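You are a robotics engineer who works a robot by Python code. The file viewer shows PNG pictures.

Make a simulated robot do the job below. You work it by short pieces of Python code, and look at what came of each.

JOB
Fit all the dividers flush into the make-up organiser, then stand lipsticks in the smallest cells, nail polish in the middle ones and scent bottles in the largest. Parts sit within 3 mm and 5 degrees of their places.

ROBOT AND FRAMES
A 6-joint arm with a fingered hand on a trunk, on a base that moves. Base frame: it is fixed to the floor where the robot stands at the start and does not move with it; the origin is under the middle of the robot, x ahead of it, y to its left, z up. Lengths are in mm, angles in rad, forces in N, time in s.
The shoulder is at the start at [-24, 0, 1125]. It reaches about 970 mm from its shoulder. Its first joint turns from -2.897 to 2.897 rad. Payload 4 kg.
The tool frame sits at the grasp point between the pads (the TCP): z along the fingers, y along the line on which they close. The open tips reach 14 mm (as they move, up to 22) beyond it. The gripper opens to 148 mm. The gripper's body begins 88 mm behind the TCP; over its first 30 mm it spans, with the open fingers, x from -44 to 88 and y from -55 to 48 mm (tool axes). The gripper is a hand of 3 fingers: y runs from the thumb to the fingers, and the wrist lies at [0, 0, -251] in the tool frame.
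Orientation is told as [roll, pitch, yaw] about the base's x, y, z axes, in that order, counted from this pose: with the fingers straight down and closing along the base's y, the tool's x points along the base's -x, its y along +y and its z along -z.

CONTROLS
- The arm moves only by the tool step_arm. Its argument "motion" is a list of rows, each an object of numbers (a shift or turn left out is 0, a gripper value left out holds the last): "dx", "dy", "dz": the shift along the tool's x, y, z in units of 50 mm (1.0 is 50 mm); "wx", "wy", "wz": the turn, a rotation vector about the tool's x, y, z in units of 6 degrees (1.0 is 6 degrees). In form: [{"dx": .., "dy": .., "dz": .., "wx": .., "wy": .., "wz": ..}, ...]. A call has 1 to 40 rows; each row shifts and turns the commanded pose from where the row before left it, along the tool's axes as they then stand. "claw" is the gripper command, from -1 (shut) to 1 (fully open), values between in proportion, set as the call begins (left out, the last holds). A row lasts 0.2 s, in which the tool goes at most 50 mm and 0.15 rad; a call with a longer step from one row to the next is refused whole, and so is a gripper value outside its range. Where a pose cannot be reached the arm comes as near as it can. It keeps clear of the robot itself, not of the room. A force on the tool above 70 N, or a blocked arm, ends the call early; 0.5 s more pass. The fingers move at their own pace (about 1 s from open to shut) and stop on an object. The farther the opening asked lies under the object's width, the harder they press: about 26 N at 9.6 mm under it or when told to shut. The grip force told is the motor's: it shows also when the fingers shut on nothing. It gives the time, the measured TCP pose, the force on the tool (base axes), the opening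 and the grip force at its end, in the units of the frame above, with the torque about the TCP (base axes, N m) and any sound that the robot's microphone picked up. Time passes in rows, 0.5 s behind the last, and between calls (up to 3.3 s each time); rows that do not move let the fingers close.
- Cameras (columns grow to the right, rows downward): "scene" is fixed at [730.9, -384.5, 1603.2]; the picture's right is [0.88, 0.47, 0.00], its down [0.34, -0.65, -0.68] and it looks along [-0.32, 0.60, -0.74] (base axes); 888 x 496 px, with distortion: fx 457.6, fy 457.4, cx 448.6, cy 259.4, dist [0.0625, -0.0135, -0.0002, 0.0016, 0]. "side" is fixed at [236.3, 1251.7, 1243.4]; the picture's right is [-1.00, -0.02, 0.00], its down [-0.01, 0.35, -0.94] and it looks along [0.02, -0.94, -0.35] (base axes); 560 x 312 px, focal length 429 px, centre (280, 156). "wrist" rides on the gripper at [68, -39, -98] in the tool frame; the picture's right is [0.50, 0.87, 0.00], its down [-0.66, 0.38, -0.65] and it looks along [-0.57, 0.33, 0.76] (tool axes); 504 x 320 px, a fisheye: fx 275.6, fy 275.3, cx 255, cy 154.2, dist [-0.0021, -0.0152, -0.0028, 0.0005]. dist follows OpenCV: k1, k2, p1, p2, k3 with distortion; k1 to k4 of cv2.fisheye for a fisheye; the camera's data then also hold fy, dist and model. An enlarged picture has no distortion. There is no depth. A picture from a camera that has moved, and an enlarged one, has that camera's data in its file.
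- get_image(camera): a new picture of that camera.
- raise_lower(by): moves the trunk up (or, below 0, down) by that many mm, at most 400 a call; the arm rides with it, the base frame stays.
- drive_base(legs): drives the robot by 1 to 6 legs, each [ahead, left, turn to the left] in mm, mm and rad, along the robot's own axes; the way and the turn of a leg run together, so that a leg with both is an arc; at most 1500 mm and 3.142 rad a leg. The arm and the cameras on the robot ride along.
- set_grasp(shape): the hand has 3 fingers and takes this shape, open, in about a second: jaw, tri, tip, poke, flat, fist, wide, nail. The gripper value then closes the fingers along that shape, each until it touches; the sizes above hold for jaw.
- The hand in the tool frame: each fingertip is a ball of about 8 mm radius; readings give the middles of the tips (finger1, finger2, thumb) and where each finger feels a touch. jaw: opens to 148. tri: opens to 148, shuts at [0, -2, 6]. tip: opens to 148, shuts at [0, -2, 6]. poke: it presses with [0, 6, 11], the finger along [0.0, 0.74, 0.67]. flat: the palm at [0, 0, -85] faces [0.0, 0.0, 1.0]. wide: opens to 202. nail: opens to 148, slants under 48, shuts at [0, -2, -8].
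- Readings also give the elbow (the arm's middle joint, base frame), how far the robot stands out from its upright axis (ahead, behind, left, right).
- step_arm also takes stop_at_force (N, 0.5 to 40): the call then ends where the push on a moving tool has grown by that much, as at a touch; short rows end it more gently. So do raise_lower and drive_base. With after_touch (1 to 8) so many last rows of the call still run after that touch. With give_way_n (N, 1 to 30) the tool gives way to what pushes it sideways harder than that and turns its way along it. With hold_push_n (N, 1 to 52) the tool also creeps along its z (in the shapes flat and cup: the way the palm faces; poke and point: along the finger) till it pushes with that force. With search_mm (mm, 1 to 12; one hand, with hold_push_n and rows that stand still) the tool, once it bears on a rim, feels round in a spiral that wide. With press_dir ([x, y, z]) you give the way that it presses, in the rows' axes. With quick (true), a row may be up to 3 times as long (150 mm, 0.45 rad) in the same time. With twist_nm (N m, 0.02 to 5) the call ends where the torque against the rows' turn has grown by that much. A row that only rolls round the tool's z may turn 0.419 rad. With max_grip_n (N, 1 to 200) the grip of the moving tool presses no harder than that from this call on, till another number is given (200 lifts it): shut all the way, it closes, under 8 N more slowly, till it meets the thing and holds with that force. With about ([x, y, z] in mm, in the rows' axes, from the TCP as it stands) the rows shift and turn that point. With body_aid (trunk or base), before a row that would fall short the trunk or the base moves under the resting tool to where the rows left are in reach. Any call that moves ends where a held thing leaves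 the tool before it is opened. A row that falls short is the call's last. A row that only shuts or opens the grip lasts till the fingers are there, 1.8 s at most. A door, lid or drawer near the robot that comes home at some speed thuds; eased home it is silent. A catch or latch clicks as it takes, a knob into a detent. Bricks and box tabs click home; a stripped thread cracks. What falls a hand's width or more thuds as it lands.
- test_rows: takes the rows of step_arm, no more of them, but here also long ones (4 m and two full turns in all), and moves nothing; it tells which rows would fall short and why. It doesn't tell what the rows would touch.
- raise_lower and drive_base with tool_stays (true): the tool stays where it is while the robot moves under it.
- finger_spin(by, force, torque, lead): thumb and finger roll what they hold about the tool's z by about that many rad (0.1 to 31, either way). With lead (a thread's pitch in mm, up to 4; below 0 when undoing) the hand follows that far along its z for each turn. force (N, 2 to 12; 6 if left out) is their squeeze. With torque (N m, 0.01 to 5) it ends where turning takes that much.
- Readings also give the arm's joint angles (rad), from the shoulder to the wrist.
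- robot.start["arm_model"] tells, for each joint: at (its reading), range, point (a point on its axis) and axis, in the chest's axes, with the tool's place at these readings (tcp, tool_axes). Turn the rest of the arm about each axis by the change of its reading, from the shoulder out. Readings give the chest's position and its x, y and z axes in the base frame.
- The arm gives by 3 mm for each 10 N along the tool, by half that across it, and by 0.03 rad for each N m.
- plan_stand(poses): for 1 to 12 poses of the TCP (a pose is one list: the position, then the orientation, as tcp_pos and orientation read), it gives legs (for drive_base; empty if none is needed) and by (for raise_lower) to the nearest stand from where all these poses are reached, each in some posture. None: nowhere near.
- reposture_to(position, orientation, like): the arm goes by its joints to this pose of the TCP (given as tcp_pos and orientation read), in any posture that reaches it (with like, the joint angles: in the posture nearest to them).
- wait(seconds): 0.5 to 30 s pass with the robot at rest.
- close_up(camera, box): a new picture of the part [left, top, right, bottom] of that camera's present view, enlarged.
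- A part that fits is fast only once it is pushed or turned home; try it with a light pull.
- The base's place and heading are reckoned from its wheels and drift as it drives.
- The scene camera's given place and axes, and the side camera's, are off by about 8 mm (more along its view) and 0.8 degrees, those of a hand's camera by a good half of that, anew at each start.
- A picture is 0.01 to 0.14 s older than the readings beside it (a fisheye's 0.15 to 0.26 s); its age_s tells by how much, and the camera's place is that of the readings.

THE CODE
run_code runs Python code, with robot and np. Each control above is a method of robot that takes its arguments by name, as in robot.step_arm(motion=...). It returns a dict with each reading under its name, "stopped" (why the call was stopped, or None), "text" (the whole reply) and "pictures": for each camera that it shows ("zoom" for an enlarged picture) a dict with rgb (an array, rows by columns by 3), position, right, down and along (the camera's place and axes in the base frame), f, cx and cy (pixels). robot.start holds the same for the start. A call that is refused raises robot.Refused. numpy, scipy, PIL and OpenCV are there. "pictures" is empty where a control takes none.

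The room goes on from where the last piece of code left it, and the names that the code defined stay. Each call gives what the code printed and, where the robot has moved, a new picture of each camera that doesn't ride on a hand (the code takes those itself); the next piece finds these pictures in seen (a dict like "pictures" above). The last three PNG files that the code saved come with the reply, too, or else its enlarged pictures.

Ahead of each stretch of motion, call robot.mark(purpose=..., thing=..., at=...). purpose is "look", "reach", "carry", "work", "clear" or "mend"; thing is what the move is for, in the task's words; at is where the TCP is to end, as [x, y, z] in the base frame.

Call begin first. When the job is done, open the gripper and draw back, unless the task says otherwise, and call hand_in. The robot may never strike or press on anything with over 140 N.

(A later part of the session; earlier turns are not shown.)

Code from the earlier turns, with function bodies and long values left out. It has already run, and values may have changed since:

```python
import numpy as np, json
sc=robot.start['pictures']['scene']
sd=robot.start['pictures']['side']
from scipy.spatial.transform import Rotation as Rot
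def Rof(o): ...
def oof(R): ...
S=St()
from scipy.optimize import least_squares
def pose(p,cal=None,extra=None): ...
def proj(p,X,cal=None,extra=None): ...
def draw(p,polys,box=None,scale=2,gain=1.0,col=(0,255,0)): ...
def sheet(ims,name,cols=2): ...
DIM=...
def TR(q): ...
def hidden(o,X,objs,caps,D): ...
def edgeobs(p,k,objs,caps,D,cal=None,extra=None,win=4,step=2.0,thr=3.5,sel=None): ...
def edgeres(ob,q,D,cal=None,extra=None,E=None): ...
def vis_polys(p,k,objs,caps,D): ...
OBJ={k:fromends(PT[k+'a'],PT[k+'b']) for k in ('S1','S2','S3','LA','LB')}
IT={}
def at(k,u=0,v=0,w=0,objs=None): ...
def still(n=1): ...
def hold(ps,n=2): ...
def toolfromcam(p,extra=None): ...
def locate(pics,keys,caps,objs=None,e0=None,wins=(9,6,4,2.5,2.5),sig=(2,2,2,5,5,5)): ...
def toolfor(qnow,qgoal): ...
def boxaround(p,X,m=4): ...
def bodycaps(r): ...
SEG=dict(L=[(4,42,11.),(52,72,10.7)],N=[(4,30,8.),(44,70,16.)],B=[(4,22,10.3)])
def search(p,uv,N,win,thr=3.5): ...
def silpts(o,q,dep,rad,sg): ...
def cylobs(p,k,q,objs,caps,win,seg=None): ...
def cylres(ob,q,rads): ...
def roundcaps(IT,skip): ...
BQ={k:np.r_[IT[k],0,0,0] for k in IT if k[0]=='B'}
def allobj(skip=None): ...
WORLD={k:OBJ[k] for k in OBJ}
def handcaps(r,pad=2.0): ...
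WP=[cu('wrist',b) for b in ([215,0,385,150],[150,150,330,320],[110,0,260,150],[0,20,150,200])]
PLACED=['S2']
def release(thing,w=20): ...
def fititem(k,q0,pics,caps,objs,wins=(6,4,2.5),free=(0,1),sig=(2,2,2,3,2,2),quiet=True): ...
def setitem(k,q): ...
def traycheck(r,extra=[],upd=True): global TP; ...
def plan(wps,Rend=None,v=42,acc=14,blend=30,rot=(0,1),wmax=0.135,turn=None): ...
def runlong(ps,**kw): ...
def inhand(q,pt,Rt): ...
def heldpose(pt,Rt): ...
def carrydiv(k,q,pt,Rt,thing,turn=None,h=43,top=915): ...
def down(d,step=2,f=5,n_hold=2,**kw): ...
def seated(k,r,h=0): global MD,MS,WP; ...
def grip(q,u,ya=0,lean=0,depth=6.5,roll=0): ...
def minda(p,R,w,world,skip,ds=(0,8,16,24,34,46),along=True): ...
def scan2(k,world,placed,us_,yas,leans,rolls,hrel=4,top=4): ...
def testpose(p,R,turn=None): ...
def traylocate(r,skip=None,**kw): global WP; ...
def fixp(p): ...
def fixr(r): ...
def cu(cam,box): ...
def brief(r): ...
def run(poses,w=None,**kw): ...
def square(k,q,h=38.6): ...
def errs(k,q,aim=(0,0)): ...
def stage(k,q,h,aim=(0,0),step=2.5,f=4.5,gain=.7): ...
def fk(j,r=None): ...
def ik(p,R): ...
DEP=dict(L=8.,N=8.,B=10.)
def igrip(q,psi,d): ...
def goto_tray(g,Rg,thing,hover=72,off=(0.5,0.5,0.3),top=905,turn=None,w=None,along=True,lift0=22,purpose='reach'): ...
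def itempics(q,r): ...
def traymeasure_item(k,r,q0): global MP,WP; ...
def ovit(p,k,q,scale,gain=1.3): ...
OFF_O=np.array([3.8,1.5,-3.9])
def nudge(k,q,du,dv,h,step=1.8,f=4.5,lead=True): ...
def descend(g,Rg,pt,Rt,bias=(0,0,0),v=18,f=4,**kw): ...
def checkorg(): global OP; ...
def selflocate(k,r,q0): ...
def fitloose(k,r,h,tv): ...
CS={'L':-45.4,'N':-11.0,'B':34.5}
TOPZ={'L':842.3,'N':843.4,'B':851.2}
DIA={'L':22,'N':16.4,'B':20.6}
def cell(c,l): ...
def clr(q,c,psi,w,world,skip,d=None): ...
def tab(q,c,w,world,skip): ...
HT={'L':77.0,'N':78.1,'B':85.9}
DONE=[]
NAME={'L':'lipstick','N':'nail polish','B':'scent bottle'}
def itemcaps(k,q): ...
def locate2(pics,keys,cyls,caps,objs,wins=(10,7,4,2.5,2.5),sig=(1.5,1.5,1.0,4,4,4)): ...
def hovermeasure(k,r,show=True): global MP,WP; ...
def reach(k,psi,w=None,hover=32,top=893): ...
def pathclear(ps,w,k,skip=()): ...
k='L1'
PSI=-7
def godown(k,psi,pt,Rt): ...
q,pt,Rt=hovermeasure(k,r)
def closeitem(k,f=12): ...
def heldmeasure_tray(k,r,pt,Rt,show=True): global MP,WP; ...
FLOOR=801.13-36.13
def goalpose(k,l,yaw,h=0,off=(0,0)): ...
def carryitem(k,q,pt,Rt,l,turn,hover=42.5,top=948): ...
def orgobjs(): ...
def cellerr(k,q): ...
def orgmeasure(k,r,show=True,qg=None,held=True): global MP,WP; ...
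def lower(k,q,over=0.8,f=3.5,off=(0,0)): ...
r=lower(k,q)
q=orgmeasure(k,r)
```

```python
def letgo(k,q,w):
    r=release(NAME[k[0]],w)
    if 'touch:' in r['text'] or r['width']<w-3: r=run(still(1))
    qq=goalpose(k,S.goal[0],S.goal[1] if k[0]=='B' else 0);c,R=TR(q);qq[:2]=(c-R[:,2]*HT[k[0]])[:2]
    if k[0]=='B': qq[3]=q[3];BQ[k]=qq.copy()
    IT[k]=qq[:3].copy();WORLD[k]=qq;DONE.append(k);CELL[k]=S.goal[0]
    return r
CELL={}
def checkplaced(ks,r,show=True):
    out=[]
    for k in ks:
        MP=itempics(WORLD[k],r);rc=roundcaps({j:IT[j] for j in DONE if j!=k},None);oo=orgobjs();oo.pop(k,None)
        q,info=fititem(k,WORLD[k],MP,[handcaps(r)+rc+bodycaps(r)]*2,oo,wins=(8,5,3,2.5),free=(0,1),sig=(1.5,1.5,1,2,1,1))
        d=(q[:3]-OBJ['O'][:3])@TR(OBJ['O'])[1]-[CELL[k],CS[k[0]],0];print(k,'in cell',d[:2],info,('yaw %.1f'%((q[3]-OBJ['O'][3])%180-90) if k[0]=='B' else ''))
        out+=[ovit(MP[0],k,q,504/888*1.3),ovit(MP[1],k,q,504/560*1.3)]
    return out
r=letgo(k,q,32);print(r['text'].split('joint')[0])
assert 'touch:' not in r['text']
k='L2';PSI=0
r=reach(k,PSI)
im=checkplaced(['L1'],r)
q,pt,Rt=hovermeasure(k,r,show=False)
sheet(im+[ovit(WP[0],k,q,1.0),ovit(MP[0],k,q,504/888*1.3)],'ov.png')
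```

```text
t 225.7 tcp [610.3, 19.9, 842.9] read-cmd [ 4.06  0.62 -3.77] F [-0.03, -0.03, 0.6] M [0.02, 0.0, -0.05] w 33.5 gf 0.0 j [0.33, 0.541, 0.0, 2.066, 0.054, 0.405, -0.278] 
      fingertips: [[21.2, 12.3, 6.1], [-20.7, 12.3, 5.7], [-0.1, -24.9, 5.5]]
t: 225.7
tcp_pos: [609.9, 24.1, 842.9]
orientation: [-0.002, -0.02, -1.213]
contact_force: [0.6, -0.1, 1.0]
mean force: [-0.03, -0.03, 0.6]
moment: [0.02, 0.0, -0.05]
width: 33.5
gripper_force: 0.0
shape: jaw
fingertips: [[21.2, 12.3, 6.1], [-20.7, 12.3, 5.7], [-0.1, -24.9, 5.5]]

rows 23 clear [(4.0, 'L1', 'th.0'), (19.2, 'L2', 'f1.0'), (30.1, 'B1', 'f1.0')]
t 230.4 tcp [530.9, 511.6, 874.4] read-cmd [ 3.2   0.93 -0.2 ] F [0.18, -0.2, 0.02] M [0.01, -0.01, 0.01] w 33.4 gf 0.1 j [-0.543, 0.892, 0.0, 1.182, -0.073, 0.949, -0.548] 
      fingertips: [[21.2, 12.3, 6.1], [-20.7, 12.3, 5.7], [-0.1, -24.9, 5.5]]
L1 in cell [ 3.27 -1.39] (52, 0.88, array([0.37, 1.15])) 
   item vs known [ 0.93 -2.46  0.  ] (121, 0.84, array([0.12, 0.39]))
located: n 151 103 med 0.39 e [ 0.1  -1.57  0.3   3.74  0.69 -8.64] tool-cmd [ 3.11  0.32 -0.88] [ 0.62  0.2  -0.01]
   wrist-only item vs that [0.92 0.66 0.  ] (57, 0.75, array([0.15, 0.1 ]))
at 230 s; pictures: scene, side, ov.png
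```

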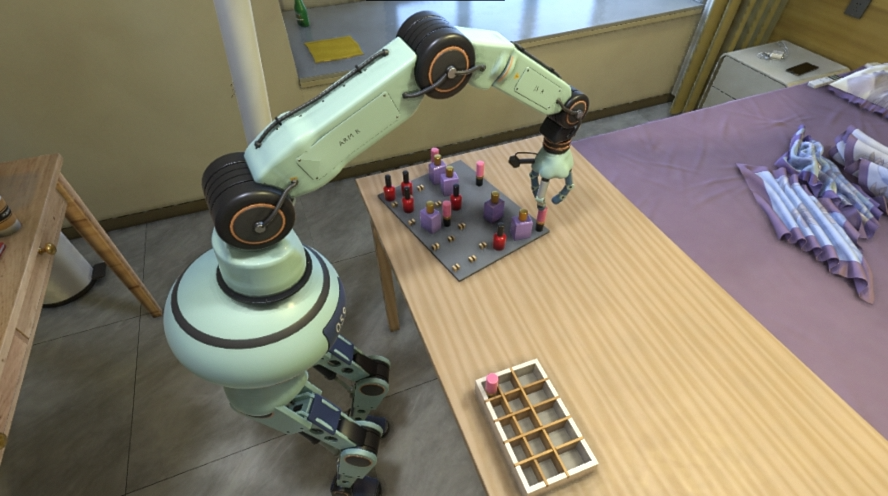

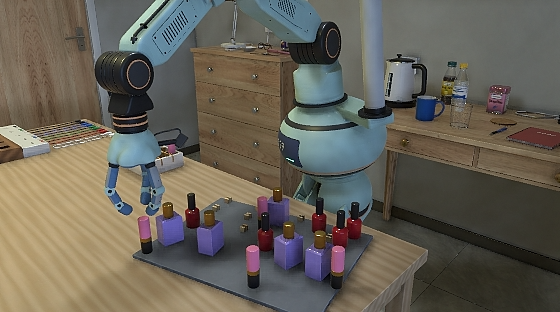

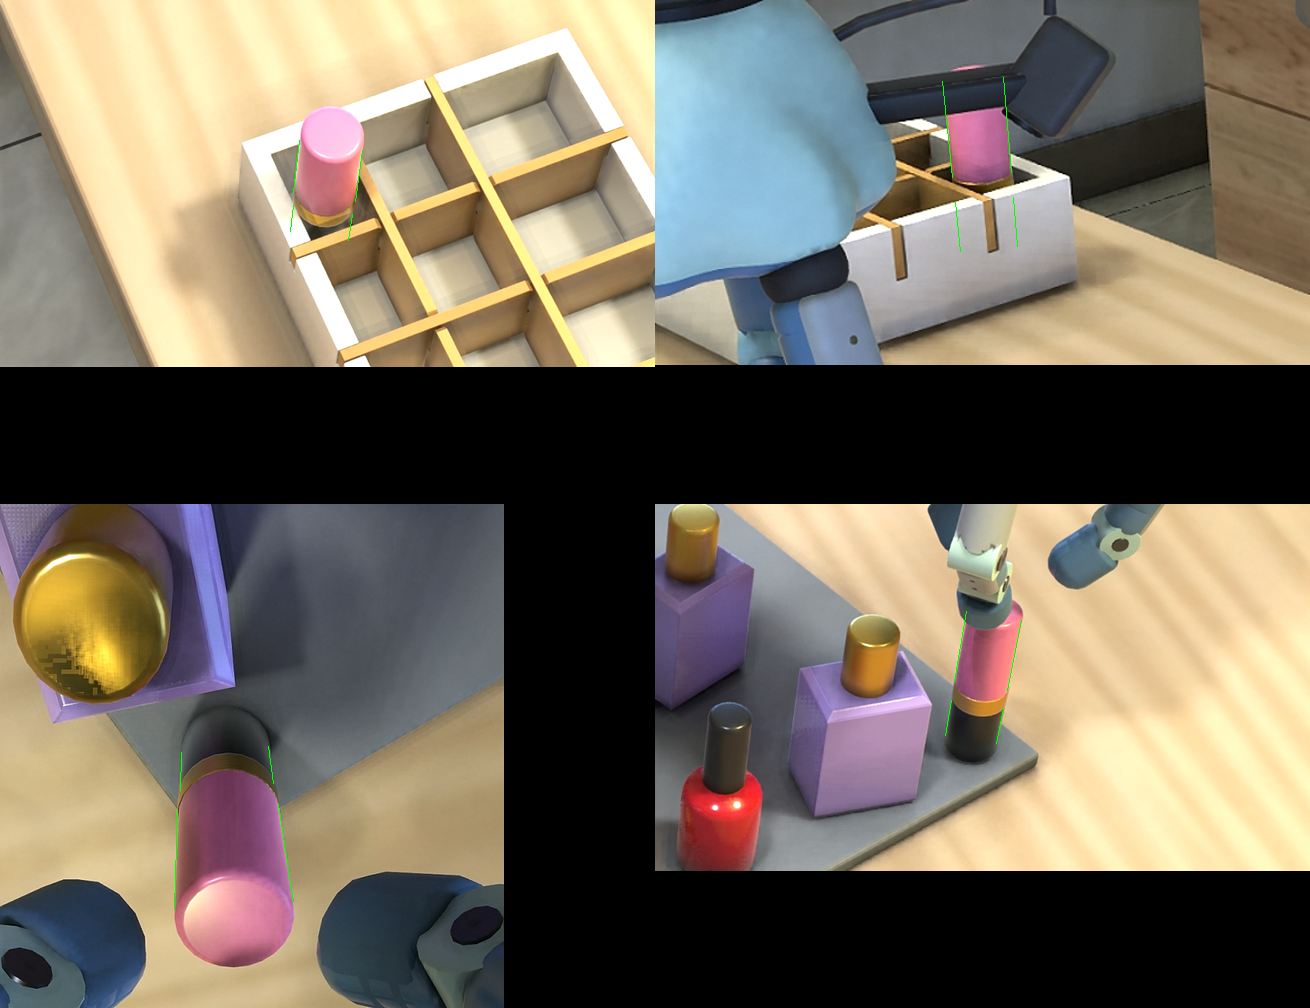

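```python
RING={'L':[['top',1.8,11.0],['ring',43.0,11.1],['ring',50.0,11.1]],'N':[['top',2.5,8.18],['ring',33.0,8.2]],'B':[['top',2.0,10.28]]}
def ringpts(o,q,kind,a,rad,phi):
    c,R=TR(q);z=R[:,2];d=o-c;d0=d-(d@z)*z;d0/=np.linalg.norm(d0);t=np.cross(z,d0)
    er=np.cos(phi)[:,None]*d0+np.sin(phi)[:,None]*t
    if kind=='ring': return c-z*a+er*rad
    er=-er;X=c-z*a+er*(rad-a);D=o-X;al=np.arctan2(-(er*D).sum(1),D@z)
    return X+a*(np.cos(al)[:,None]*er+np.sin(al)[:,None]*z)
def ringobs(p,k,q,objs,caps,win):
    o,Rc=pose(p);out=[];H,W_=p['rgb'].shape[:2]
    for i,(kind,a,rad) in enumerate(RING[k[0]]):
        phi=np.radians(np.arange(-64,65,8.));X=ringpts(o,q,kind,a,rad,phi);uv=proj(p,X);T=proj(p,ringpts(o,q,kind,a,rad,phi+.02))-uv;T/=np.linalg.norm(T,axis=1)[:,None];N=np.c_[-T[:,1],T[:,0]]
        ok=(uv[:,0]>win+2)&(uv[:,0]<W_-win-3)&(uv[:,1]>win+2)&(uv[:,1]<H-win-3)&((X-o)@Rc[2]>10)&~hidden(o,X,objs,caps,DIM)
        if ok.sum()<3: continue
        m,f=search(p,uv[ok],N[ok],win)
        if f.sum()>=3: out.append(dict(p=p,k=k,i=i,phi=phi[ok][f],N=N[ok][f],uv=m[f]))
    return out
def ringres(ob,q,RG=None):
    kind,a,rad=(RG or RING[ob['k'][0]])[ob['i']];return ((proj(ob['p'],ringpts(pose(ob['p'])[0],q,kind,a,rad,ob['phi']))-ob['uv'])*ob['N']).sum(1)
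def ovit(p,k,q,scale,gain=1.3):
    pl=vis_polys(p,k,{k:q},handcaps(S.r),DIM) if k[0]=='B' else []
    for a,b,rad in SEG[k[0]]: pl+=[silpts(pose(p)[0],q,np.array([a,b]),np.array([rad,rad]),np.array([s_,s_]))[0] for s_ in (-1,1)]
    for kind,a,rad in RING[k[0]]: pl.append(ringpts(pose(p)[0],q,kind,a,rad,np.radians(np.arange(-80,81,8.))))
    return draw(p,pl,None,scale,gain)
def tight(q,cam,m=3):
    c,R=TR(q);X=np.array([c+R@[a,b,w] for a in (-14,14) for b in (-14,14) for w in (0,-80)]);return cu(cam,boxaround(sc if cam=='scene' else sd,X,m))
CP={j:[tight(WORLD[j],'scene'),tight(WORLD[j],'side')] for j in ('L3','L5','N2','N1')}
sheet([ovit(p,j,WORLD[j],660/p['rgb'].shape[1]) for j in ('L3','N2') for p in CP[j]]+[ovit(WP[0],k,q,1.3)],'ov.png')
```

```text
at 230 s; pictures: ov.png
```

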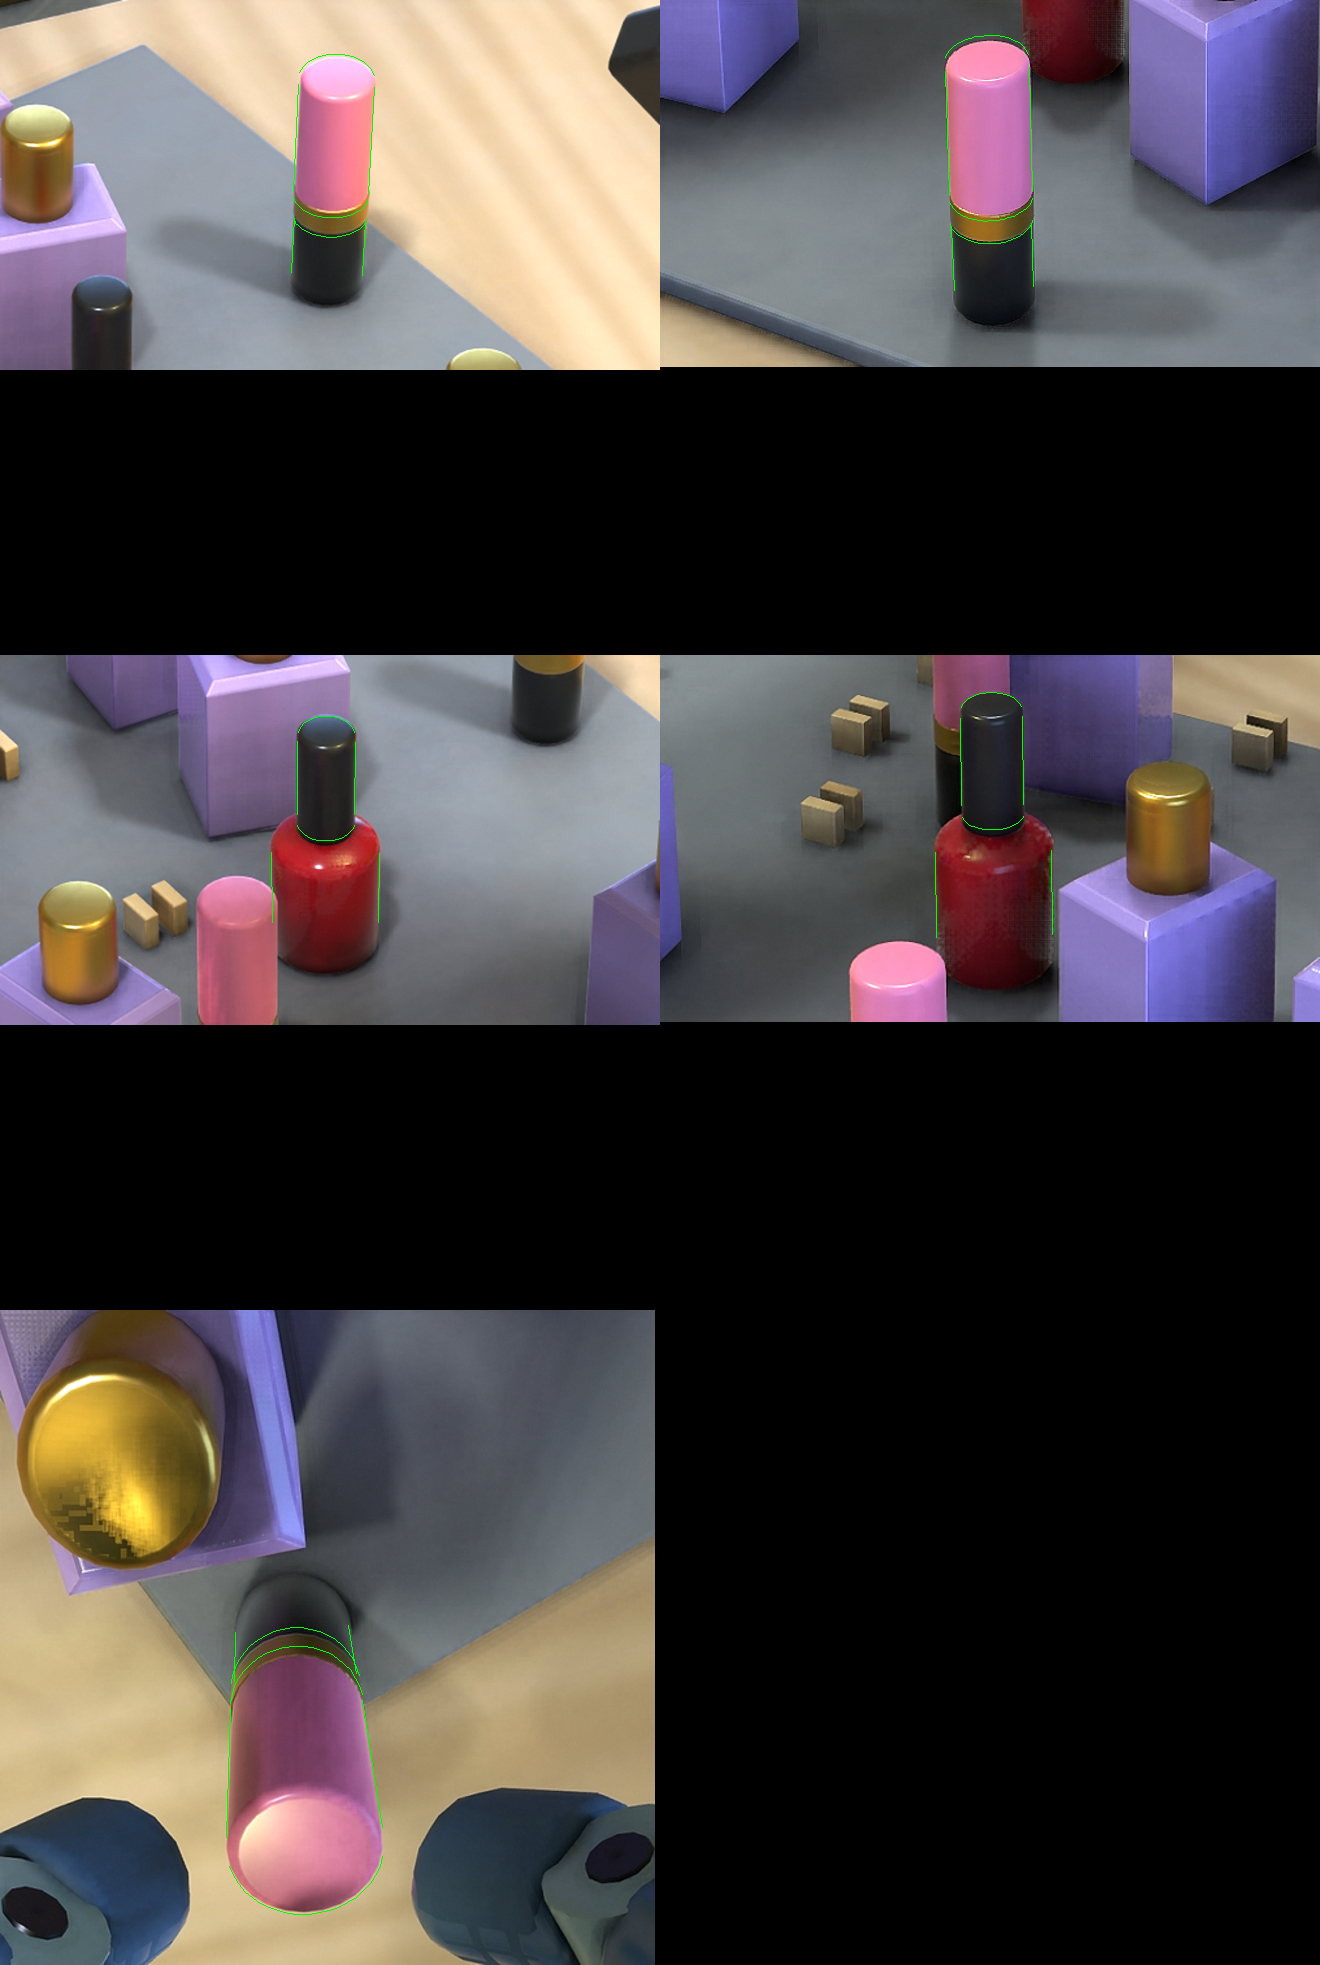

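```python
RING['L']=[['top',1.8,11.0],['ring',40.6,11.1],['ring',48.4,11.1]];RING['N']=[['top',2.5,8.18],['ring',34.3,8.2]]
CP={j:[tight(WORLD[j],'scene'),tight(WORLD[j],'side')] for j in IT if j[0]!='B' and j not in DONE}
hb=handcaps(r)+bodycaps(r)
def calibclass(c,z0):
    ks=[j for j in CP if j[0]==c];Q={j:np.r_[WORLD[j][:2],z0,0,0,0] for j in ks};RG=[list(x) for x in RING[c]];n=len(RG)
    for win in (7,5,3.5,2.5,2.5):
        RING[c]=RG
        RO=[o for j in ks for p in CP[j] for o in ringobs(p,j,Q[j],allobj(),hb+roundcaps(IT,j),win)]
        CO=[cylobs(p,j,Q[j],allobj(),hb+roundcaps(IT,j),win) for j in ks for p in CP[j]];CO=[o for o in CO if o]
        def un(y):
            G=[[RG[i][0],y[1+i],y[1+n+i] if i else RG[0][2]] for i in range(n)]
            return {j:np.r_[y[1+2*n+2*i:3+2*n+2*i],y[0],0,0,0] for i,j in enumerate(ks)},G
        y0=np.r_[Q[ks[0]][2],[x[1] for x in RG],[x[2] for x in RG],np.concatenate([Q[j][:2] for j in ks])];sg=np.r_[2,.4,[2]*(n-1),[.15]*n,[2]*2*len(ks)]
        def f(y):
            Q_,G=un(y);s_=max(.6,win/4)
            return np.concatenate([ringres(o,Q_[o['k']],G)/s_ for o in RO]+[cylres(o,Q_[o['k']],[x[2] for x in SEG[c]])/s_ for o in CO]+[(y-y0)/sg])
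        s=least_squares(f,y0,loss='cauchy');Q,RG=un(s.x)
    RING[c]=RG;print(c,'top z',s.x[0],RG)
    for j in ks: print(j,Q[j][:2],Q[j][:2]-WORLD[j][:2],[(o['p']['cam'][:2],o['i'],len(o['phi']),round(float(np.median(np.abs(ringres(o,Q[j])))),2)) for o in RO if o['k']==j])
    return Q
QL=calibclass('L',841.7);QN=calibclass('N',843.4)
sheet([ovit(p,j,{**QL,**QN}[j],660/p['rgb'].shape[1]) for j in ('L3','N2') for p in CP[j]],'ov.png')
```

```text
L top z 840.8180130974973 [['top', np.float64(1.4546859058183292), 11.0], ['ring', np.float64(40.52386065664278), np.float64(10.53175788917002)], ['ring', np.float64(47.9831253618368), np.float64(10.926564679178124)]]
L2 [529.11 512.24] [-0.09  0.37] [('sc', 1, 17, 0.54), ('sc', 2, 17, 0.38), ('si', 0, 17, 1.57), ('si', 1, 17, 0.29), ('si', 2, 17, 0.82)]
L3 [305.74 614.77] [-0.12  0.49] [('sc', 0, 17, 0.77), ('sc', 1, 17, 0.52), ('sc', 2, 17, 0.26), ('si', 0, 17, 0.21), ('si', 1, 17, 0.52), ('si', 2, 17, 0.34)]
L4 [303.08 417.52] [-0.28  0.67] [('sc', 0, 17, 0.27), ('sc', 1, 17, 0.16), ('sc', 2, 17, 0.21), ('si', 0, 17, 0.25), ('si', 1, 5, 0.83), ('si', 2, 5, 0.72)]
L5 [159.46 612.27] [-0.15  0.43] [('sc', 0, 8, 1.95), ('si', 0, 17, 0.19), ('si', 1, 17, 0.5), ('si', 2, 17, 0.15)]
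N top z 842.6578130949381 [['top', np.float64(0.9652580761217077), 8.18], ['ring', np.float64(35.15568958295456), np.float64(7.189467728401756)]]
N1 [460.28 404.08] [ 0.78 -0.52] [('sc', 0, 16, 0.52), ('sc', 1, 15, 1.17), ('si', 0, 17, 0.11), ('si', 1, 17, 0.15)]
N2 [292.24 491.72] [-0.07  0.05] [('sc', 0, 17, 0.29), ('sc', 1, 17, 0.64), ('si', 0, 17, 0.35), ('si', 1, 17, 0.22)]
N3 [180.32 420.51] [-0.27  1.32] [('sc', 0, 9, 1.18), ('sc', 1, 16, 2.14), ('si', 0, 17, 0.3), ('si', 1, 17, 0.09)]
N4 [141.18 478.3 ] [-0.23  0.42] [('sc', 0, 9, 2.26), ('sc', 1, 13, 2.43), ('si', 0, 17, 0.1), ('si', 1, 17, 0.25)]
N5 [107.92 439.45] [-0.17  0.38] [('sc', 0, 4, 1.37), ('sc', 1, 7, 1.94), ('si', 0, 17, 0.16), ('si', 1, 17, 0.23)]
at 230 s; pictures: ov.png
```

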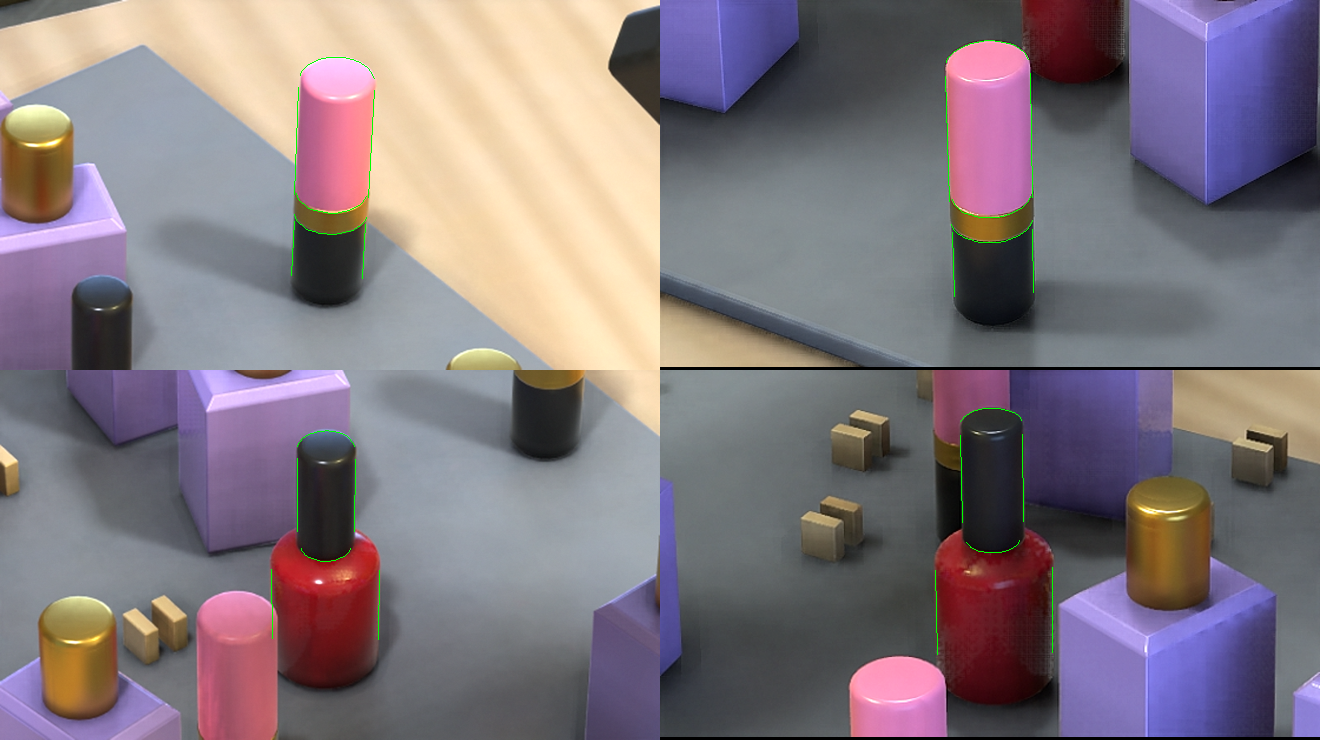

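```python
TOPZ.update(L=840.8,N=842.66);HT.update(L=75.5,N=77.36);DEP.update(L=7.0,N=7.3)
SEG['L']=[(4,38,SEG['L'][0][2]),(51,71,SEG['L'][1][2])]
for j,v in {**QL,**QN}.items(): setitem(j,v)
WORLD['L1'][2]=FLOOR+HT['L'];IT['L1']=WORLD['L1'][:3].copy()
def fititem(k,q0,pics,caps,objs,wins=(6,4,2.5),free=(0,1),sig=(2,2,2,3,2,2),quiet=True):
    q=np.array(q0,float);fr=list(free)+([3] if k[0]=='B' and 3 not in free else []);sig=np.array(sig,float)
    for win in wins:
        CO=[cylobs(p,k,q,objs,cps,win) for p,cps in zip(pics,caps) if pose(p)];CO=[c_ for c_ in CO if c_]
        RO=[o for p,cps in zip(pics,caps) for o in ringobs(p,k,q,objs,cps,win)] if k[0]!='B' else []
        BO=[edgeobs(p,k,dict(objs,**{k:q}),cps,DIM,win=win) for p,cps in zip(pics,caps)] if k[0]=='B' else [];BO=[c_ for c_ in BO if c_ and len(c_['ii'])]
        def f(y):
            z=q.copy();z[fr]=y;s_=max(.6,win/4)
            return np.concatenate([cylres(ob,z,[x[2] for x in SEG[k[0]]])/s_ for ob in CO]+[ringres(ob,z)/s_/1.3 for ob in RO]+[edgeres(ob,z,DIM)/s_ for ob in BO]+[(y-np.array(q0)[fr])/sig[fr]])
        s=least_squares(f,q[fr],loss='cauchy');q[fr]=s.x
    rr=np.abs(s.fun[:-len(fr)])*.625;info=(len(rr),round(float(np.mean(rr<.8)),2) if len(rr) else 0,np.sqrt(np.diag(np.linalg.inv(s.jac.T@s.jac))))
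    if not quiet: print('fit',k,q,info,[(ob['p']['cam'][:2],len(ob['dep'])) for ob in CO],[(ob['p']['cam'][:2],ob['i'],len(ob['phi']),round(float(np.median(np.abs(ringres(ob,q)))),1)) for ob in RO])
    return q,info
def locate2(pics,keys,cyls,caps,objs,wins=(10,7,4,2.5,2.5),sig=(1.5,1.5,1.0,4,4,4)):
    e=np.zeros(6);sig=np.array(sig)
    def sete(e):
        for p in pics: p['extra']=e
    for win in wins:
        sete(e)
        EO=[edgeobs(p,j,objs,caps+roundcaps(IT,None),DIM,None,e,win=win) for p in pics for j in keys];EO=[o for o in EO if o is not None and len(o['ii'])]
        CO=[cylobs(p,j,WORLD[j],objs,caps+roundcaps(IT,j),win) for p in pics for j in cyls];CO=[o for o in CO if o]
        RO=[o for p in pics for j in cyls if j[0]!='B' for o in ringobs(p,j,WORLD[j],objs,caps+roundcaps(IT,j),win)]
        def f(e):
            sete(e);s_=max(.6,win/4)
            return np.concatenate([edgeres(o,objs[o['k']],DIM,None,e)/s_ for o in EO]+[cylres(o,WORLD[o['k']],[x[2] for x in SEG[o['k'][0]]])/s_/1.5 for o in CO]+[ringres(o,WORLD[o['k']])/s_/1.5 for o in RO]+[e/sig])
        s=least_squares(f,e,loss='cauchy');e=s.x
    sete(e);rr=s.fun[:-6]*.625;p_,R_=toolfromcam(pics[0])
    print('located: n',sum(len(o['ii']) for o in EO),sum(len(o['dep']) for o in CO),sum(len(o['phi']) for o in RO),'med',round(np.median(np.abs(rr)),2) if len(rr) else None,'e',e,'tool-cmd',p_-S.p,np.degrees(oof(R_)-oof(S.R)))
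    return p_,R_
im=checkplaced(['L1'],r)
q,pt,Rt=hovermeasure(k,r,show=False)
sheet(im+[ovit(WP[0],k,q,1.3),ovit(MP[0],k,q,504/888*1.3)],'ov.png')
```

```text
L1 in cell [0.94 0.01] (114, 0.89, array([0.03, 0.05])) 
   item vs known [0.04 0.08 0.  ] (198, 0.74, array([0.04, 0.07]))
located: n 158 100 77 med 0.24 e [ 0.37 -1.41  0.45  0.59  2.22 -1.17] tool-cmd [ 2.86  0.74 -1.  ] [0.44 0.29 0.41]
   wrist-only item vs that [0.04 0.04 0.  ] (103, 0.82, array([0.04, 0.03]))
at 230 s; pictures: ov.png
```

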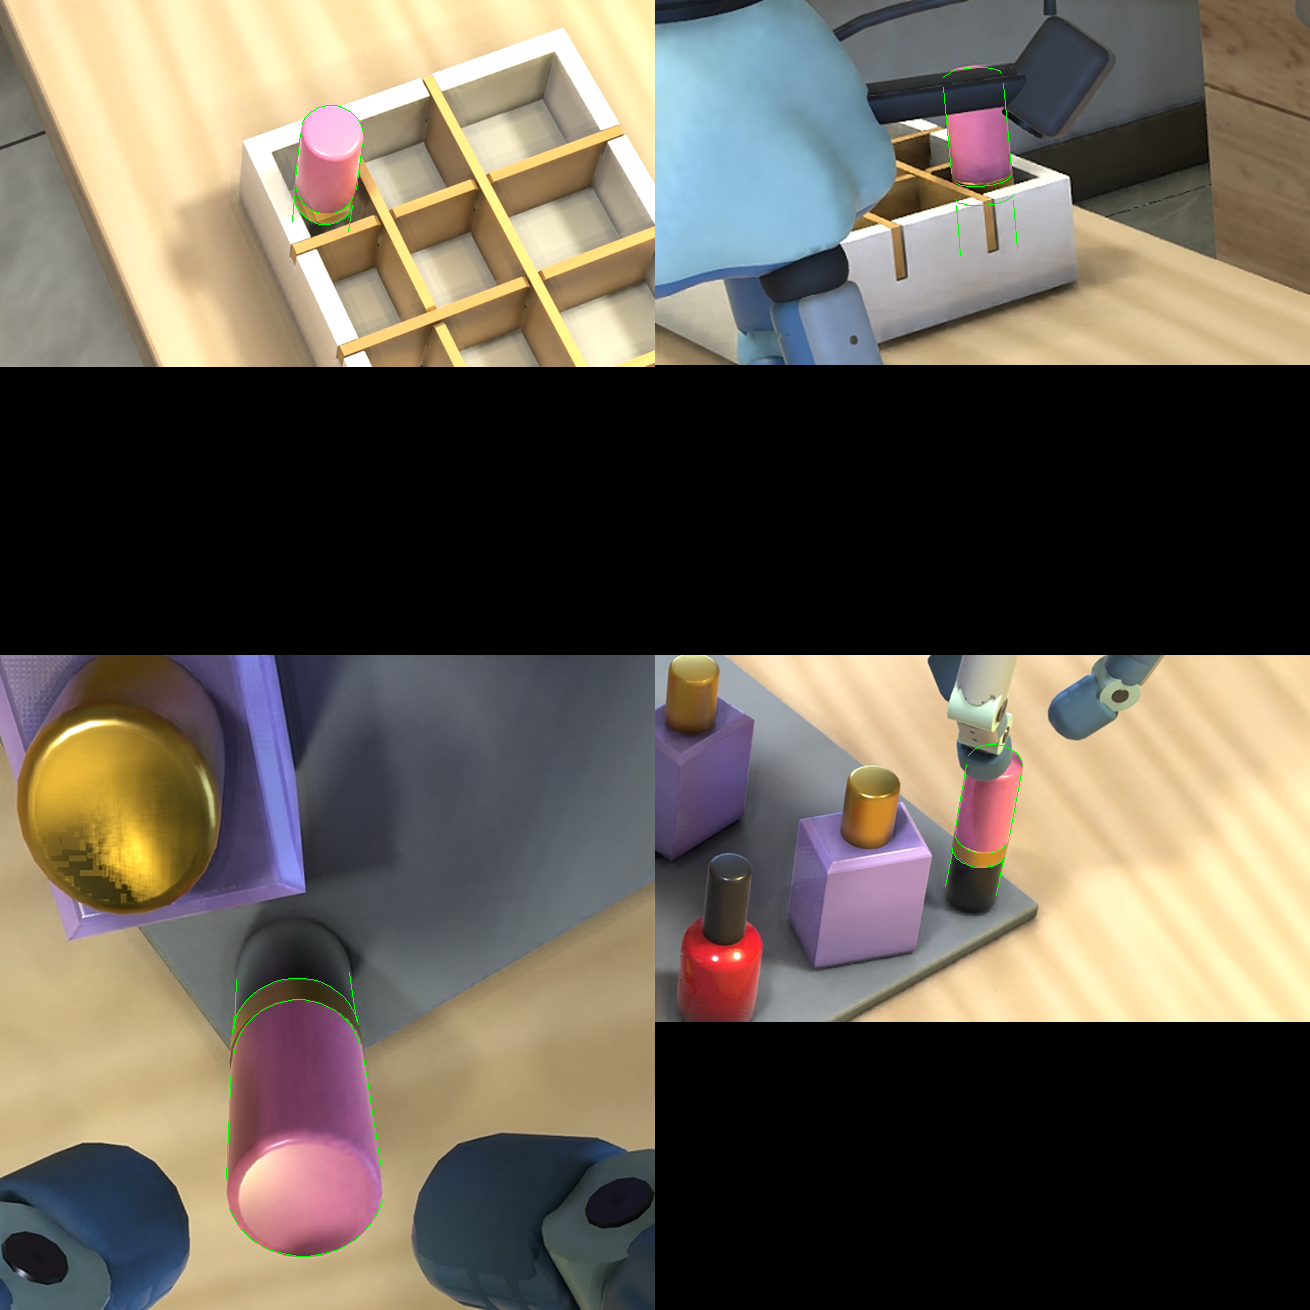

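```python
def checkplaced(ks,r):
    out=[]
    for k in ks:
        MP=[tight(WORLD[k],'scene',12),tight(WORLD[k],'side',8)];rc=roundcaps({j:IT[j] for j in DONE if j!=k},None);oo=orgobjs();oo.pop(k,None)
        q,info=fititem(k,WORLD[k],MP,[handcaps(r)+rc+bodycaps(r)]*2,oo,wins=(10,7,5,3,2.5),free=(0,1),sig=(1.5,1.5,1,2,1,1))
        d=(q[:3]-OBJ['O'][:3])@TR(OBJ['O'])[1]-[CELL[k],CS[k[0]],0];print(k,'in cell',d[:2],info,('yaw %.1f'%((q[3]-OBJ['O'][3])%180-90) if k[0]=='B' else ''))
        if info[1]>.6 and info[2][:2].max()<.3: setitem(k,q)
        out+=[ovit(MP[0],k,q,504/888*1.3),ovit(MP[1],k,q,504/560*1.3)]
    return out
def heldmeasure_tray(k,r,pt,Rt):
    global WP,MP
    hc=handcaps(r);q0=WORLD[k].copy();q0[:2]=q0[:2]*.4+pt[:2]*.6;MP=itempics(q0,r);e=WP[0]['extra'];WP=[cu('wrist',[200,10,330,150])];WP[0]['extra']=e;rc=roundcaps(IT,k)
    q,info=fititem(k,q0,WP+MP,[hc+rc]+[hc+rc+bodycaps(r)]*2,allobj(k),wins=(10,7,4,2.5),free=(0,1,2,4,5),sig=(1,1,1,3,1.5,1.5));print('   held vs standing',q-WORLD[k],info[:2])
    return q
def orgmeasure(k,r,show=True,qg=None,held=True):
    global WP,MP
    hc=handcaps(r);q0=heldpose(np.array(r['tcp_pos'])+[0,0.9,-0.4],Rof(r['orientation'])) if qg is None else qg;ic=itemcaps(k,q0);rc=roundcaps({j:IT[j] for j in DONE if j!=k},None)
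    oo=orgobjs();oo.pop(k,None)
    WP=[cu('wrist',b) for b in ([195,10,335,150],[110,0,260,150],[300,0,450,150],[150,150,330,320])]
    pt,Rt=locate(WP,list(oo),hc+ic+rc,objs=oo,wins=(14,9,6,4,2.5,2.5))
    if qg is None: q0=heldpose(pt,Rt)
    MP=itempics(q0,r);sig=(1.2,1.2,1,2,1.5,1.5)
    q,info=fititem(k,q0,WP[:1]+MP,[hc+rc]+[hc+rc+bodycaps(r)]*2,oo,wins=(12,9,6,4,2.5),free=(0,1,2,4,5),sig=sig,quiet=False)
    print('   vs guess',q-q0);S.err=cellerr(k,q);S.tool=(pt,Rt);S.info=info
    if held: inhand(q,pt,Rt)
    if show: sheet([ovit(WP[0],k,q,1.3),ovit(MP[0],k,q,504/888*1.3),ovit(MP[1],k,q,504/560*1.3)],'ov.png')
    return q
def carryitem(k,q,pt,Rt,l,turn,hover=42.5,clear=866):
    inhand(q,pt,Rt);qc=q.copy();qc[:3]+=S.p-pt;S.goal=(l,q[3]+turn)
    pg,Rg=toolfor(qc,goalpose(k,l,q[3]+turn,hover));pg=pg-OFF_O;lift=clear+4-(q[2]-HT[k[0]]);top=S.p[2]+lift
    ps=hold(plan([[S.p[0],S.p[1],top],[pg[0],pg[1],top],pg],Rg,rot=(lift-15,top-pg[2]-10),blend=(26,30),acc=9,turn=turn,wmax=.145),3)
    cl=pathclear(ps,S.r['width'],k);print('rows',len(ps),'psi',np.degrees(oof(Rg)),'clear',cl);assert not cl or cl[0][0]>2 or cl[0][2]=='held'
    robot.mark(purpose='carry',thing=NAME[k[0]],at=(pg+OFF_O-[0,0,hover]).tolist())
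    r=runlong(ps)
    IT.pop(k);WORLD.pop(k);BQ.pop(k,None)
    return r
def pickcarry(k,psi,pt,Rt,l,psi2,f=12):
    r=godown(k,psi,pt,Rt);assert not r['stopped'] and 'touch:' not in r['text']
    q,pt,Rt=hovermeasure(k,r,show=False);d=pt-igrip(q,psi,DEP[k[0]])[0];print('tool - goal',d);assert np.hypot(*d[:2])<2.6 and abs(d[2])<2.6
    sh=-d*[.8,.8,0] if np.hypot(*d[:2])>1.2 else np.zeros(3)
    r=run([(S.p+sh,S.R)],w=0,max_grip_n=f);pt=pt+sh
    if r['gripper_force']<f*.7: r=run(still(1))
    assert abs(r['width']-DIA[k[0]]+3)<3.5
    q=heldmeasure_tray(k,r,pt,Rt)
    turn=psi2-psi if k[0]!='B' else psi2-psi+(OBJ['O'][3]+90-q[3]-(psi2-psi)+90)%180-90
    r=carryitem(k,q,pt,Rt,l,turn);assert not r['stopped']
    return r,orgmeasure(k,r)
checkplaced(['L1'],r)
r,q=pickcarry(k,PSI,pt,Rt,-40,-70)
```

```text
L1 in cell [ 0.96 -0.01] (114, 0.87, array([0.03, 0.04])) 
t 231.9 tcp [527.4, 511.4, 843.3] read-cmd [ 1.11 -0.18  0.48] F [0.35, -0.05, -0.04] M [0.01, 0.01, -0.01] w 33.4 gf 0.1 j [-0.546, 0.944, 0.0, 1.178, -0.086, 0.906, -0.525] 
      fingertips: [[21.2, 12.3, 6.1], [-20.7, 12.3, 5.7], [-0.1, -24.9, 5.5]]
   item vs known [-0.11  0.02  0.  ] (177, 0.81, array([0.05, 0.08]))
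located: n 207 91 52 med 0.31 e [-0.61  0.19 -0.24  0.71  2.07 -2.53] tool-cmd [ 1.31  0.34 -0.94] [0.17 0.17 0.13]
   wrist-only item vs that [0.11 0.13 0.  ] (81, 0.68, array([0.05, 0.04]))
tool - goal [-1.44 -0.42  0.06]
t 232.6 tcp [529.7, 510.0, 843.1] read-cmd [ 2.25 -1.91  0.28] F [0.6, 0.3, 0.4] M [-0.01, -0.02, -0.02] w 17.8 gf 0.2 j [-0.545, 0.944, 0.0, 1.175, -0.086, 0.908, -0.529] 
      fingertips: [[15.6, 9.3, 6.4], [-16.0, 8.4, 7.2], [0.5, -17.8, 6.2]] | touch: [[8.5, 5.2, 7.2], [-9.4, 4.3, 6.5], [0.0, -11.3, 5.9]]
t 233.2 tcp [528.3, 511.0, 842.9] read-cmd [ 0.85 -0.91  0.08] F [-0.11, 0.24, 0.92] M [0.0, -0.04, -0.02] w 17.8 gf 12.3 j [-0.545, 0.946, 0.0, 1.175, -0.086, 0.908, -0.529] 
      fingertips: [[14.1, 8.5, 5.0], [-14.4, 8.2, 5.7], [0.1, -16.3, 5.1]] | touch: [[9.1, 4.8, 6.4], [-10.3, 5.4, 5.6], [-0.9, -10.7, 4.3]]
   held vs standing [ 0.91 -1.4   0.57  0.    1.74  1.44] (180, 0.61)
rows 28 psi [ -1.95  -1.59 -70.16] clear [(16.1, 'L1', 'held'), (18.9, 'B1', 'th.0'), (122.0, 'N1', 'f1.0')]
t 238.9 tcp [639.9, -8.1, 883.7] read-cmd [ 2.96  0.25 -3.62] F [0.04, -0.14, -0.13] M [-0.01, -0.02, 0.0] w 17.3 gf 12.2 j [0.396, 0.51, 0.0, 1.941, 0.033, 0.595, -0.326] 
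      fingertips: [[14.1, 8.5, 5.0], [-14.4, 8.2, 5.7], [0.1, -16.3, 5.1]] | touch: [[9.5, 6.1, 5.1], [-10.2, 4.8, 5.9], [-0.3, -10.7, 5.3]]
located: n 1248 med 0.28 in 0.88 e [ 0.24  0.47 -1.43 -3.86 -0.63 -2.18] tool [641.74  -6.88 883.34] [ -2.25  -1.55 -69.81] tool-cmd [ 4.8   1.46 -3.97] [-0.3   0.04  0.35]
fit L2 [642.25  -8.59 883.01 -69.78  -1.83   0.32] (185, 0.81, array([0.09, 0.13, 0.05, 0.11, 0.18])) [('wr', 23), ('sc', 19), ('si', 32)] [('wr', 1, 17, 0.5), ('wr', 2, 17, 0.3), ('sc', 0, 9, 0.5), ('sc', 1, 13, 0.1), ('sc', 2, 14, 1.2), ('si', 0, 7, 0.0), ('si', 1, 17, 0.2), ('si', 2, 17, 0.2)]
   vs guess [ 1.35 -0.11  0.07  0.   -1.36  0.45]
   in cell: top [1.86 1.43] bottom [ 0.35 -0.48] bottom above floor 42.6 tilt 1.9
at 239 s; pictures: scene, side, ov.png
```

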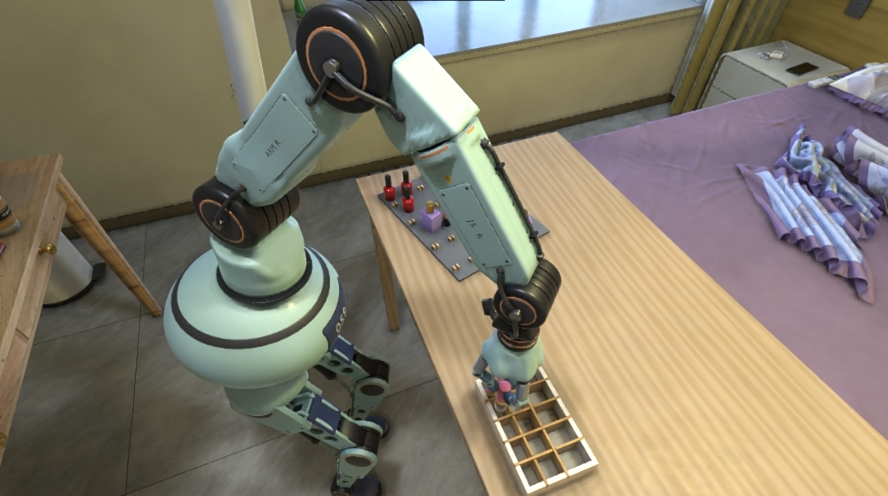

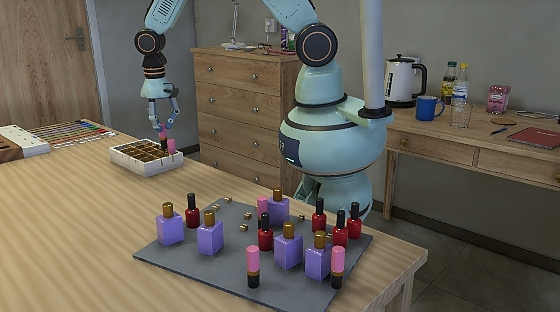

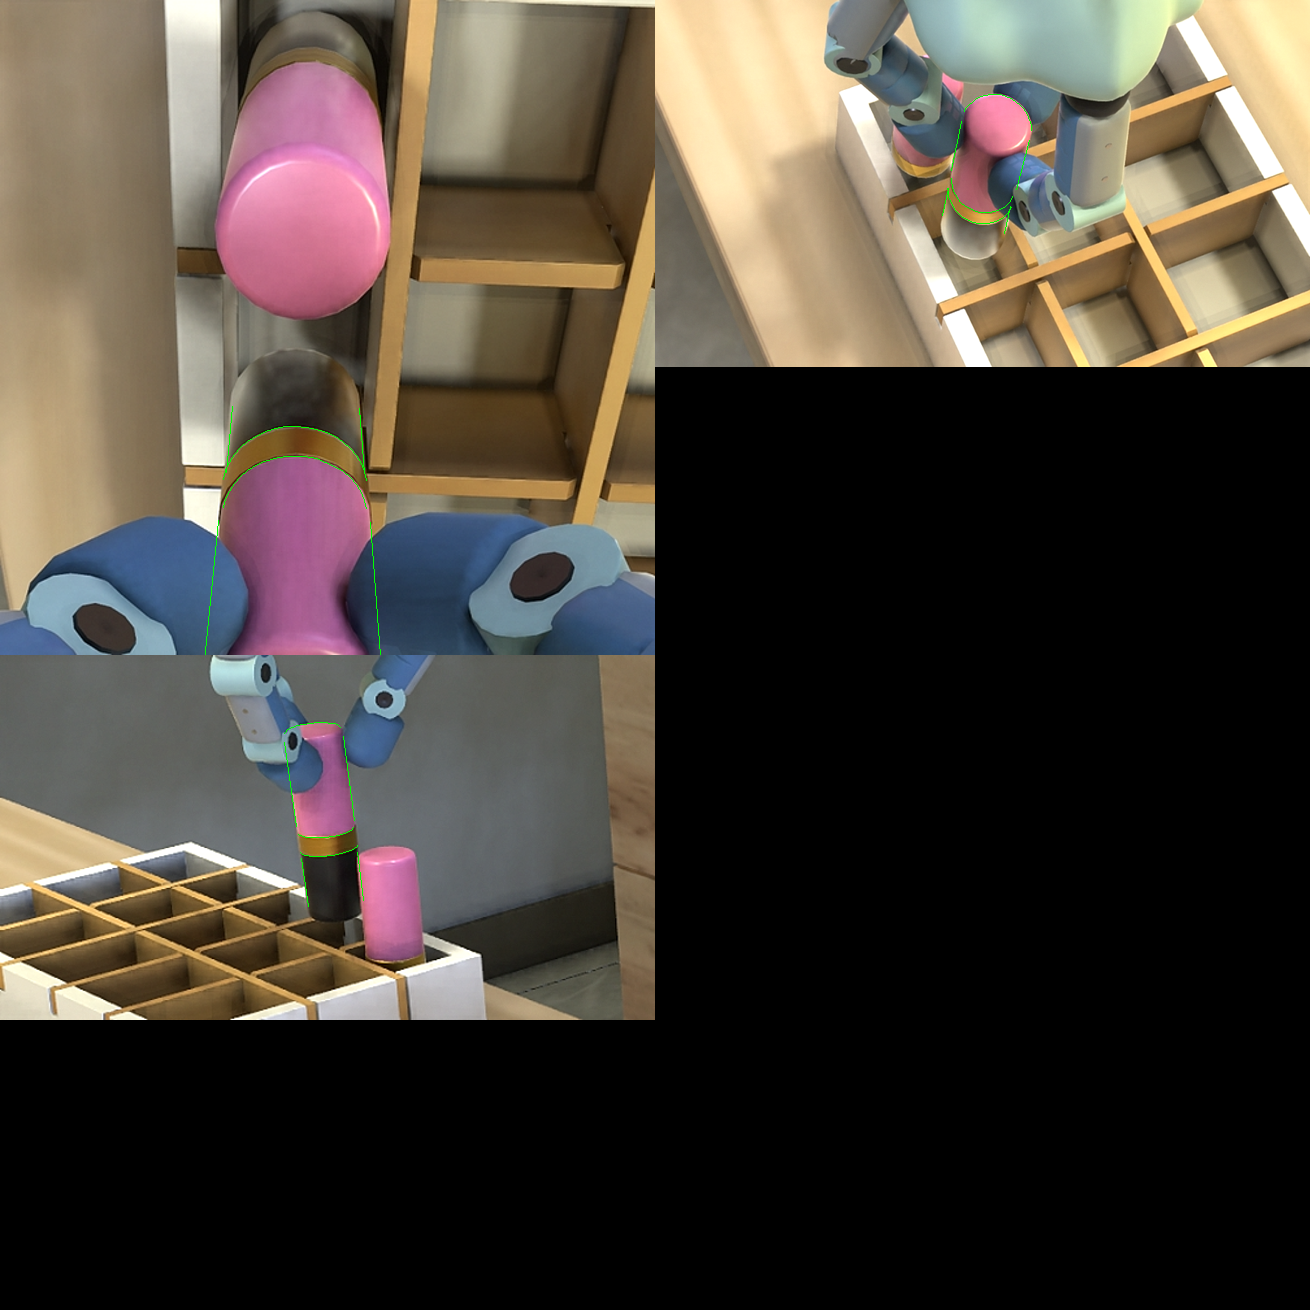

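```python
def setdown(k,q,w,lim=2.0):
    r=lower(k,q);Fz=r['mean_force'][2] if 'mean_force' in r and r['mean_force'] is not None else r['contact_force'][2]
    q=orgmeasure(k,r,show=False)
    if r['stopped']: S.p=S.tool[0]-OFF_O
    tp,bt=S.err;assert abs(bt[2]+36.13)<1.3 and np.hypot(*bt[:2])<lim,'check before letting go'
    r=letgo(k,q,w);assert 'touch:' not in r['text'] and not r['stopped']
    return r
def nextitem(k,psi,prev,w=None):
    r=reach(k,psi,w=w);assert not r['stopped']
    im=checkplaced(prev,r);q,pt,Rt=hovermeasure(k,r,show=False)
    sheet(im[-2:]+[ovit(WP[0],k,q,1.0),ovit(MP[0],k,q,504/888*1.3)],'ov.png');return r,q,pt,Rt
print([x for x in r if x not in ('text','pictures')])
r=setdown(k,q,32)
k='L4';PSI=20
r,q,pt,Rt=nextitem(k,PSI,['L1','L2'])
```

```text
['stopped', 't', 'tcp_pos', 'orientation', 'contact_force', 'mean force', 'moment', 'width', 'gripper_force', 'shape', 'fingertips', 'touch', 'joint angles', 'elbow', "joints allow a turn about the tool's z of", 'trunk travel left (down, up)', 'robot x, y, heading', 'stands out', 'chest position', 'chest axes']
t 242.1 tcp [639.3, -7.5, 841.6] read-cmd [ 4.84  0.72 -2.23] F [0.7, -0.3, 0.7] M [-0.02, 0.0, 0.02] w 17.9 gf 12.3 j [0.394, 0.585, 0.0, 1.976, 0.056, 0.454, -0.342] STOP stopped in row 13: the force on the tool changed by as much as was ask
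      fingertips: [[14.1, 8.5, 5.0], [-14.4, 8.2, 5.7], [0.1, -16.3, 5.1]] | touch: [[9.0, 6.1, 5.3], [-9.9, 5.8, 6.2], [-0.3, -10.7, 5.2]]
located: n 1143 med 0.31 in 0.87 e [-0.59  0.8  -0.49 -1.89 -1.75 -1.58] tool [639.14  -6.62 841.32] [ -0.31  -1.75 -69.9 ] tool-cmd [-0.16  0.88 -0.28] [-0.2   0.15  0.32]
fit L2 [639.77  -7.78 841.04 -69.81  -0.44  -0.85] (71, 0.9, array([0.09, 0.15, 0.09, 0.19, 0.23])) [('sc', 11), ('si', 7)] [('sc', 0, 6, 0.1), ('sc', 1, 12, 0.4), ('sc', 2, 13, 0.3), ('si', 0, 8, 0.2), ('si', 1, 14, 0.3)]
   vs guess [ 0.11  0.54  0.05  0.   -0.54 -0.97]
   in cell: top [-0.53  0.4 ] bottom [ 0.17 -0.63] bottom above floor 0.6 tilt 1.0 
t 243.1 tcp [639.3, -7.5, 841.3] read-cmd [ 3.96  0.62 -3.92] F [0.09, -0.21, 0.47] M [0.01, 0.0, -0.02] w 31.8 gf 0.0 j [0.394, 0.586, 0.0, 1.976, 0.056, 0.452, -0.342] 
      fingertips: [[21.7, 11.7, 5.3], [-21.0, 11.5, 6.5], [-0.3, -24.4, 6.6]]
rows 25 clear [(2.9, 'L2', 'f2.0'), (19.7, 'L4', 'f2.0'), (23.2, 'B3', 'f1.0')]
t 248.1 tcp [303.7, 414.6, 873.7] read-cmd [ 2.12 -1.72 -0.42] F [0.03, -0.03, -0.07] M [0.01, 0.02, 0.0] w 32.1 gf 0.0 j [-0.85, 0.543, 0.0, 1.991, -0.201, 0.52, -0.457] 
      fingertips: [[21.7, 11.7, 5.3], [-21.0, 11.5, 6.5], [-0.3, -24.4, 6.6]]
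L1 in cell [0.94 0.01] (159, 0.76, array([0.03, 0.04])) 
L2 in cell [-0.06 -0.  ] (150, 0.79, array([0.03, 0.05])) 
   item vs known [ 0.09 -0.1   0.  ] (161, 0.91, array([0.04, 0.07]))
located: n 450 201 119 med 0.38 e [ 0.41 -0.48 -1.1   5.03 -2.41  0.66] tool-cmd [ 1.67 -1.38 -1.37] [ 0.32 -0.4   0.25]
   wrist-only item vs that [ 0.03 -0.38  0.  ] (77, 0.88, array([0.04, 0.05]))
at 248 s; pictures: scene, side, ov.png
```

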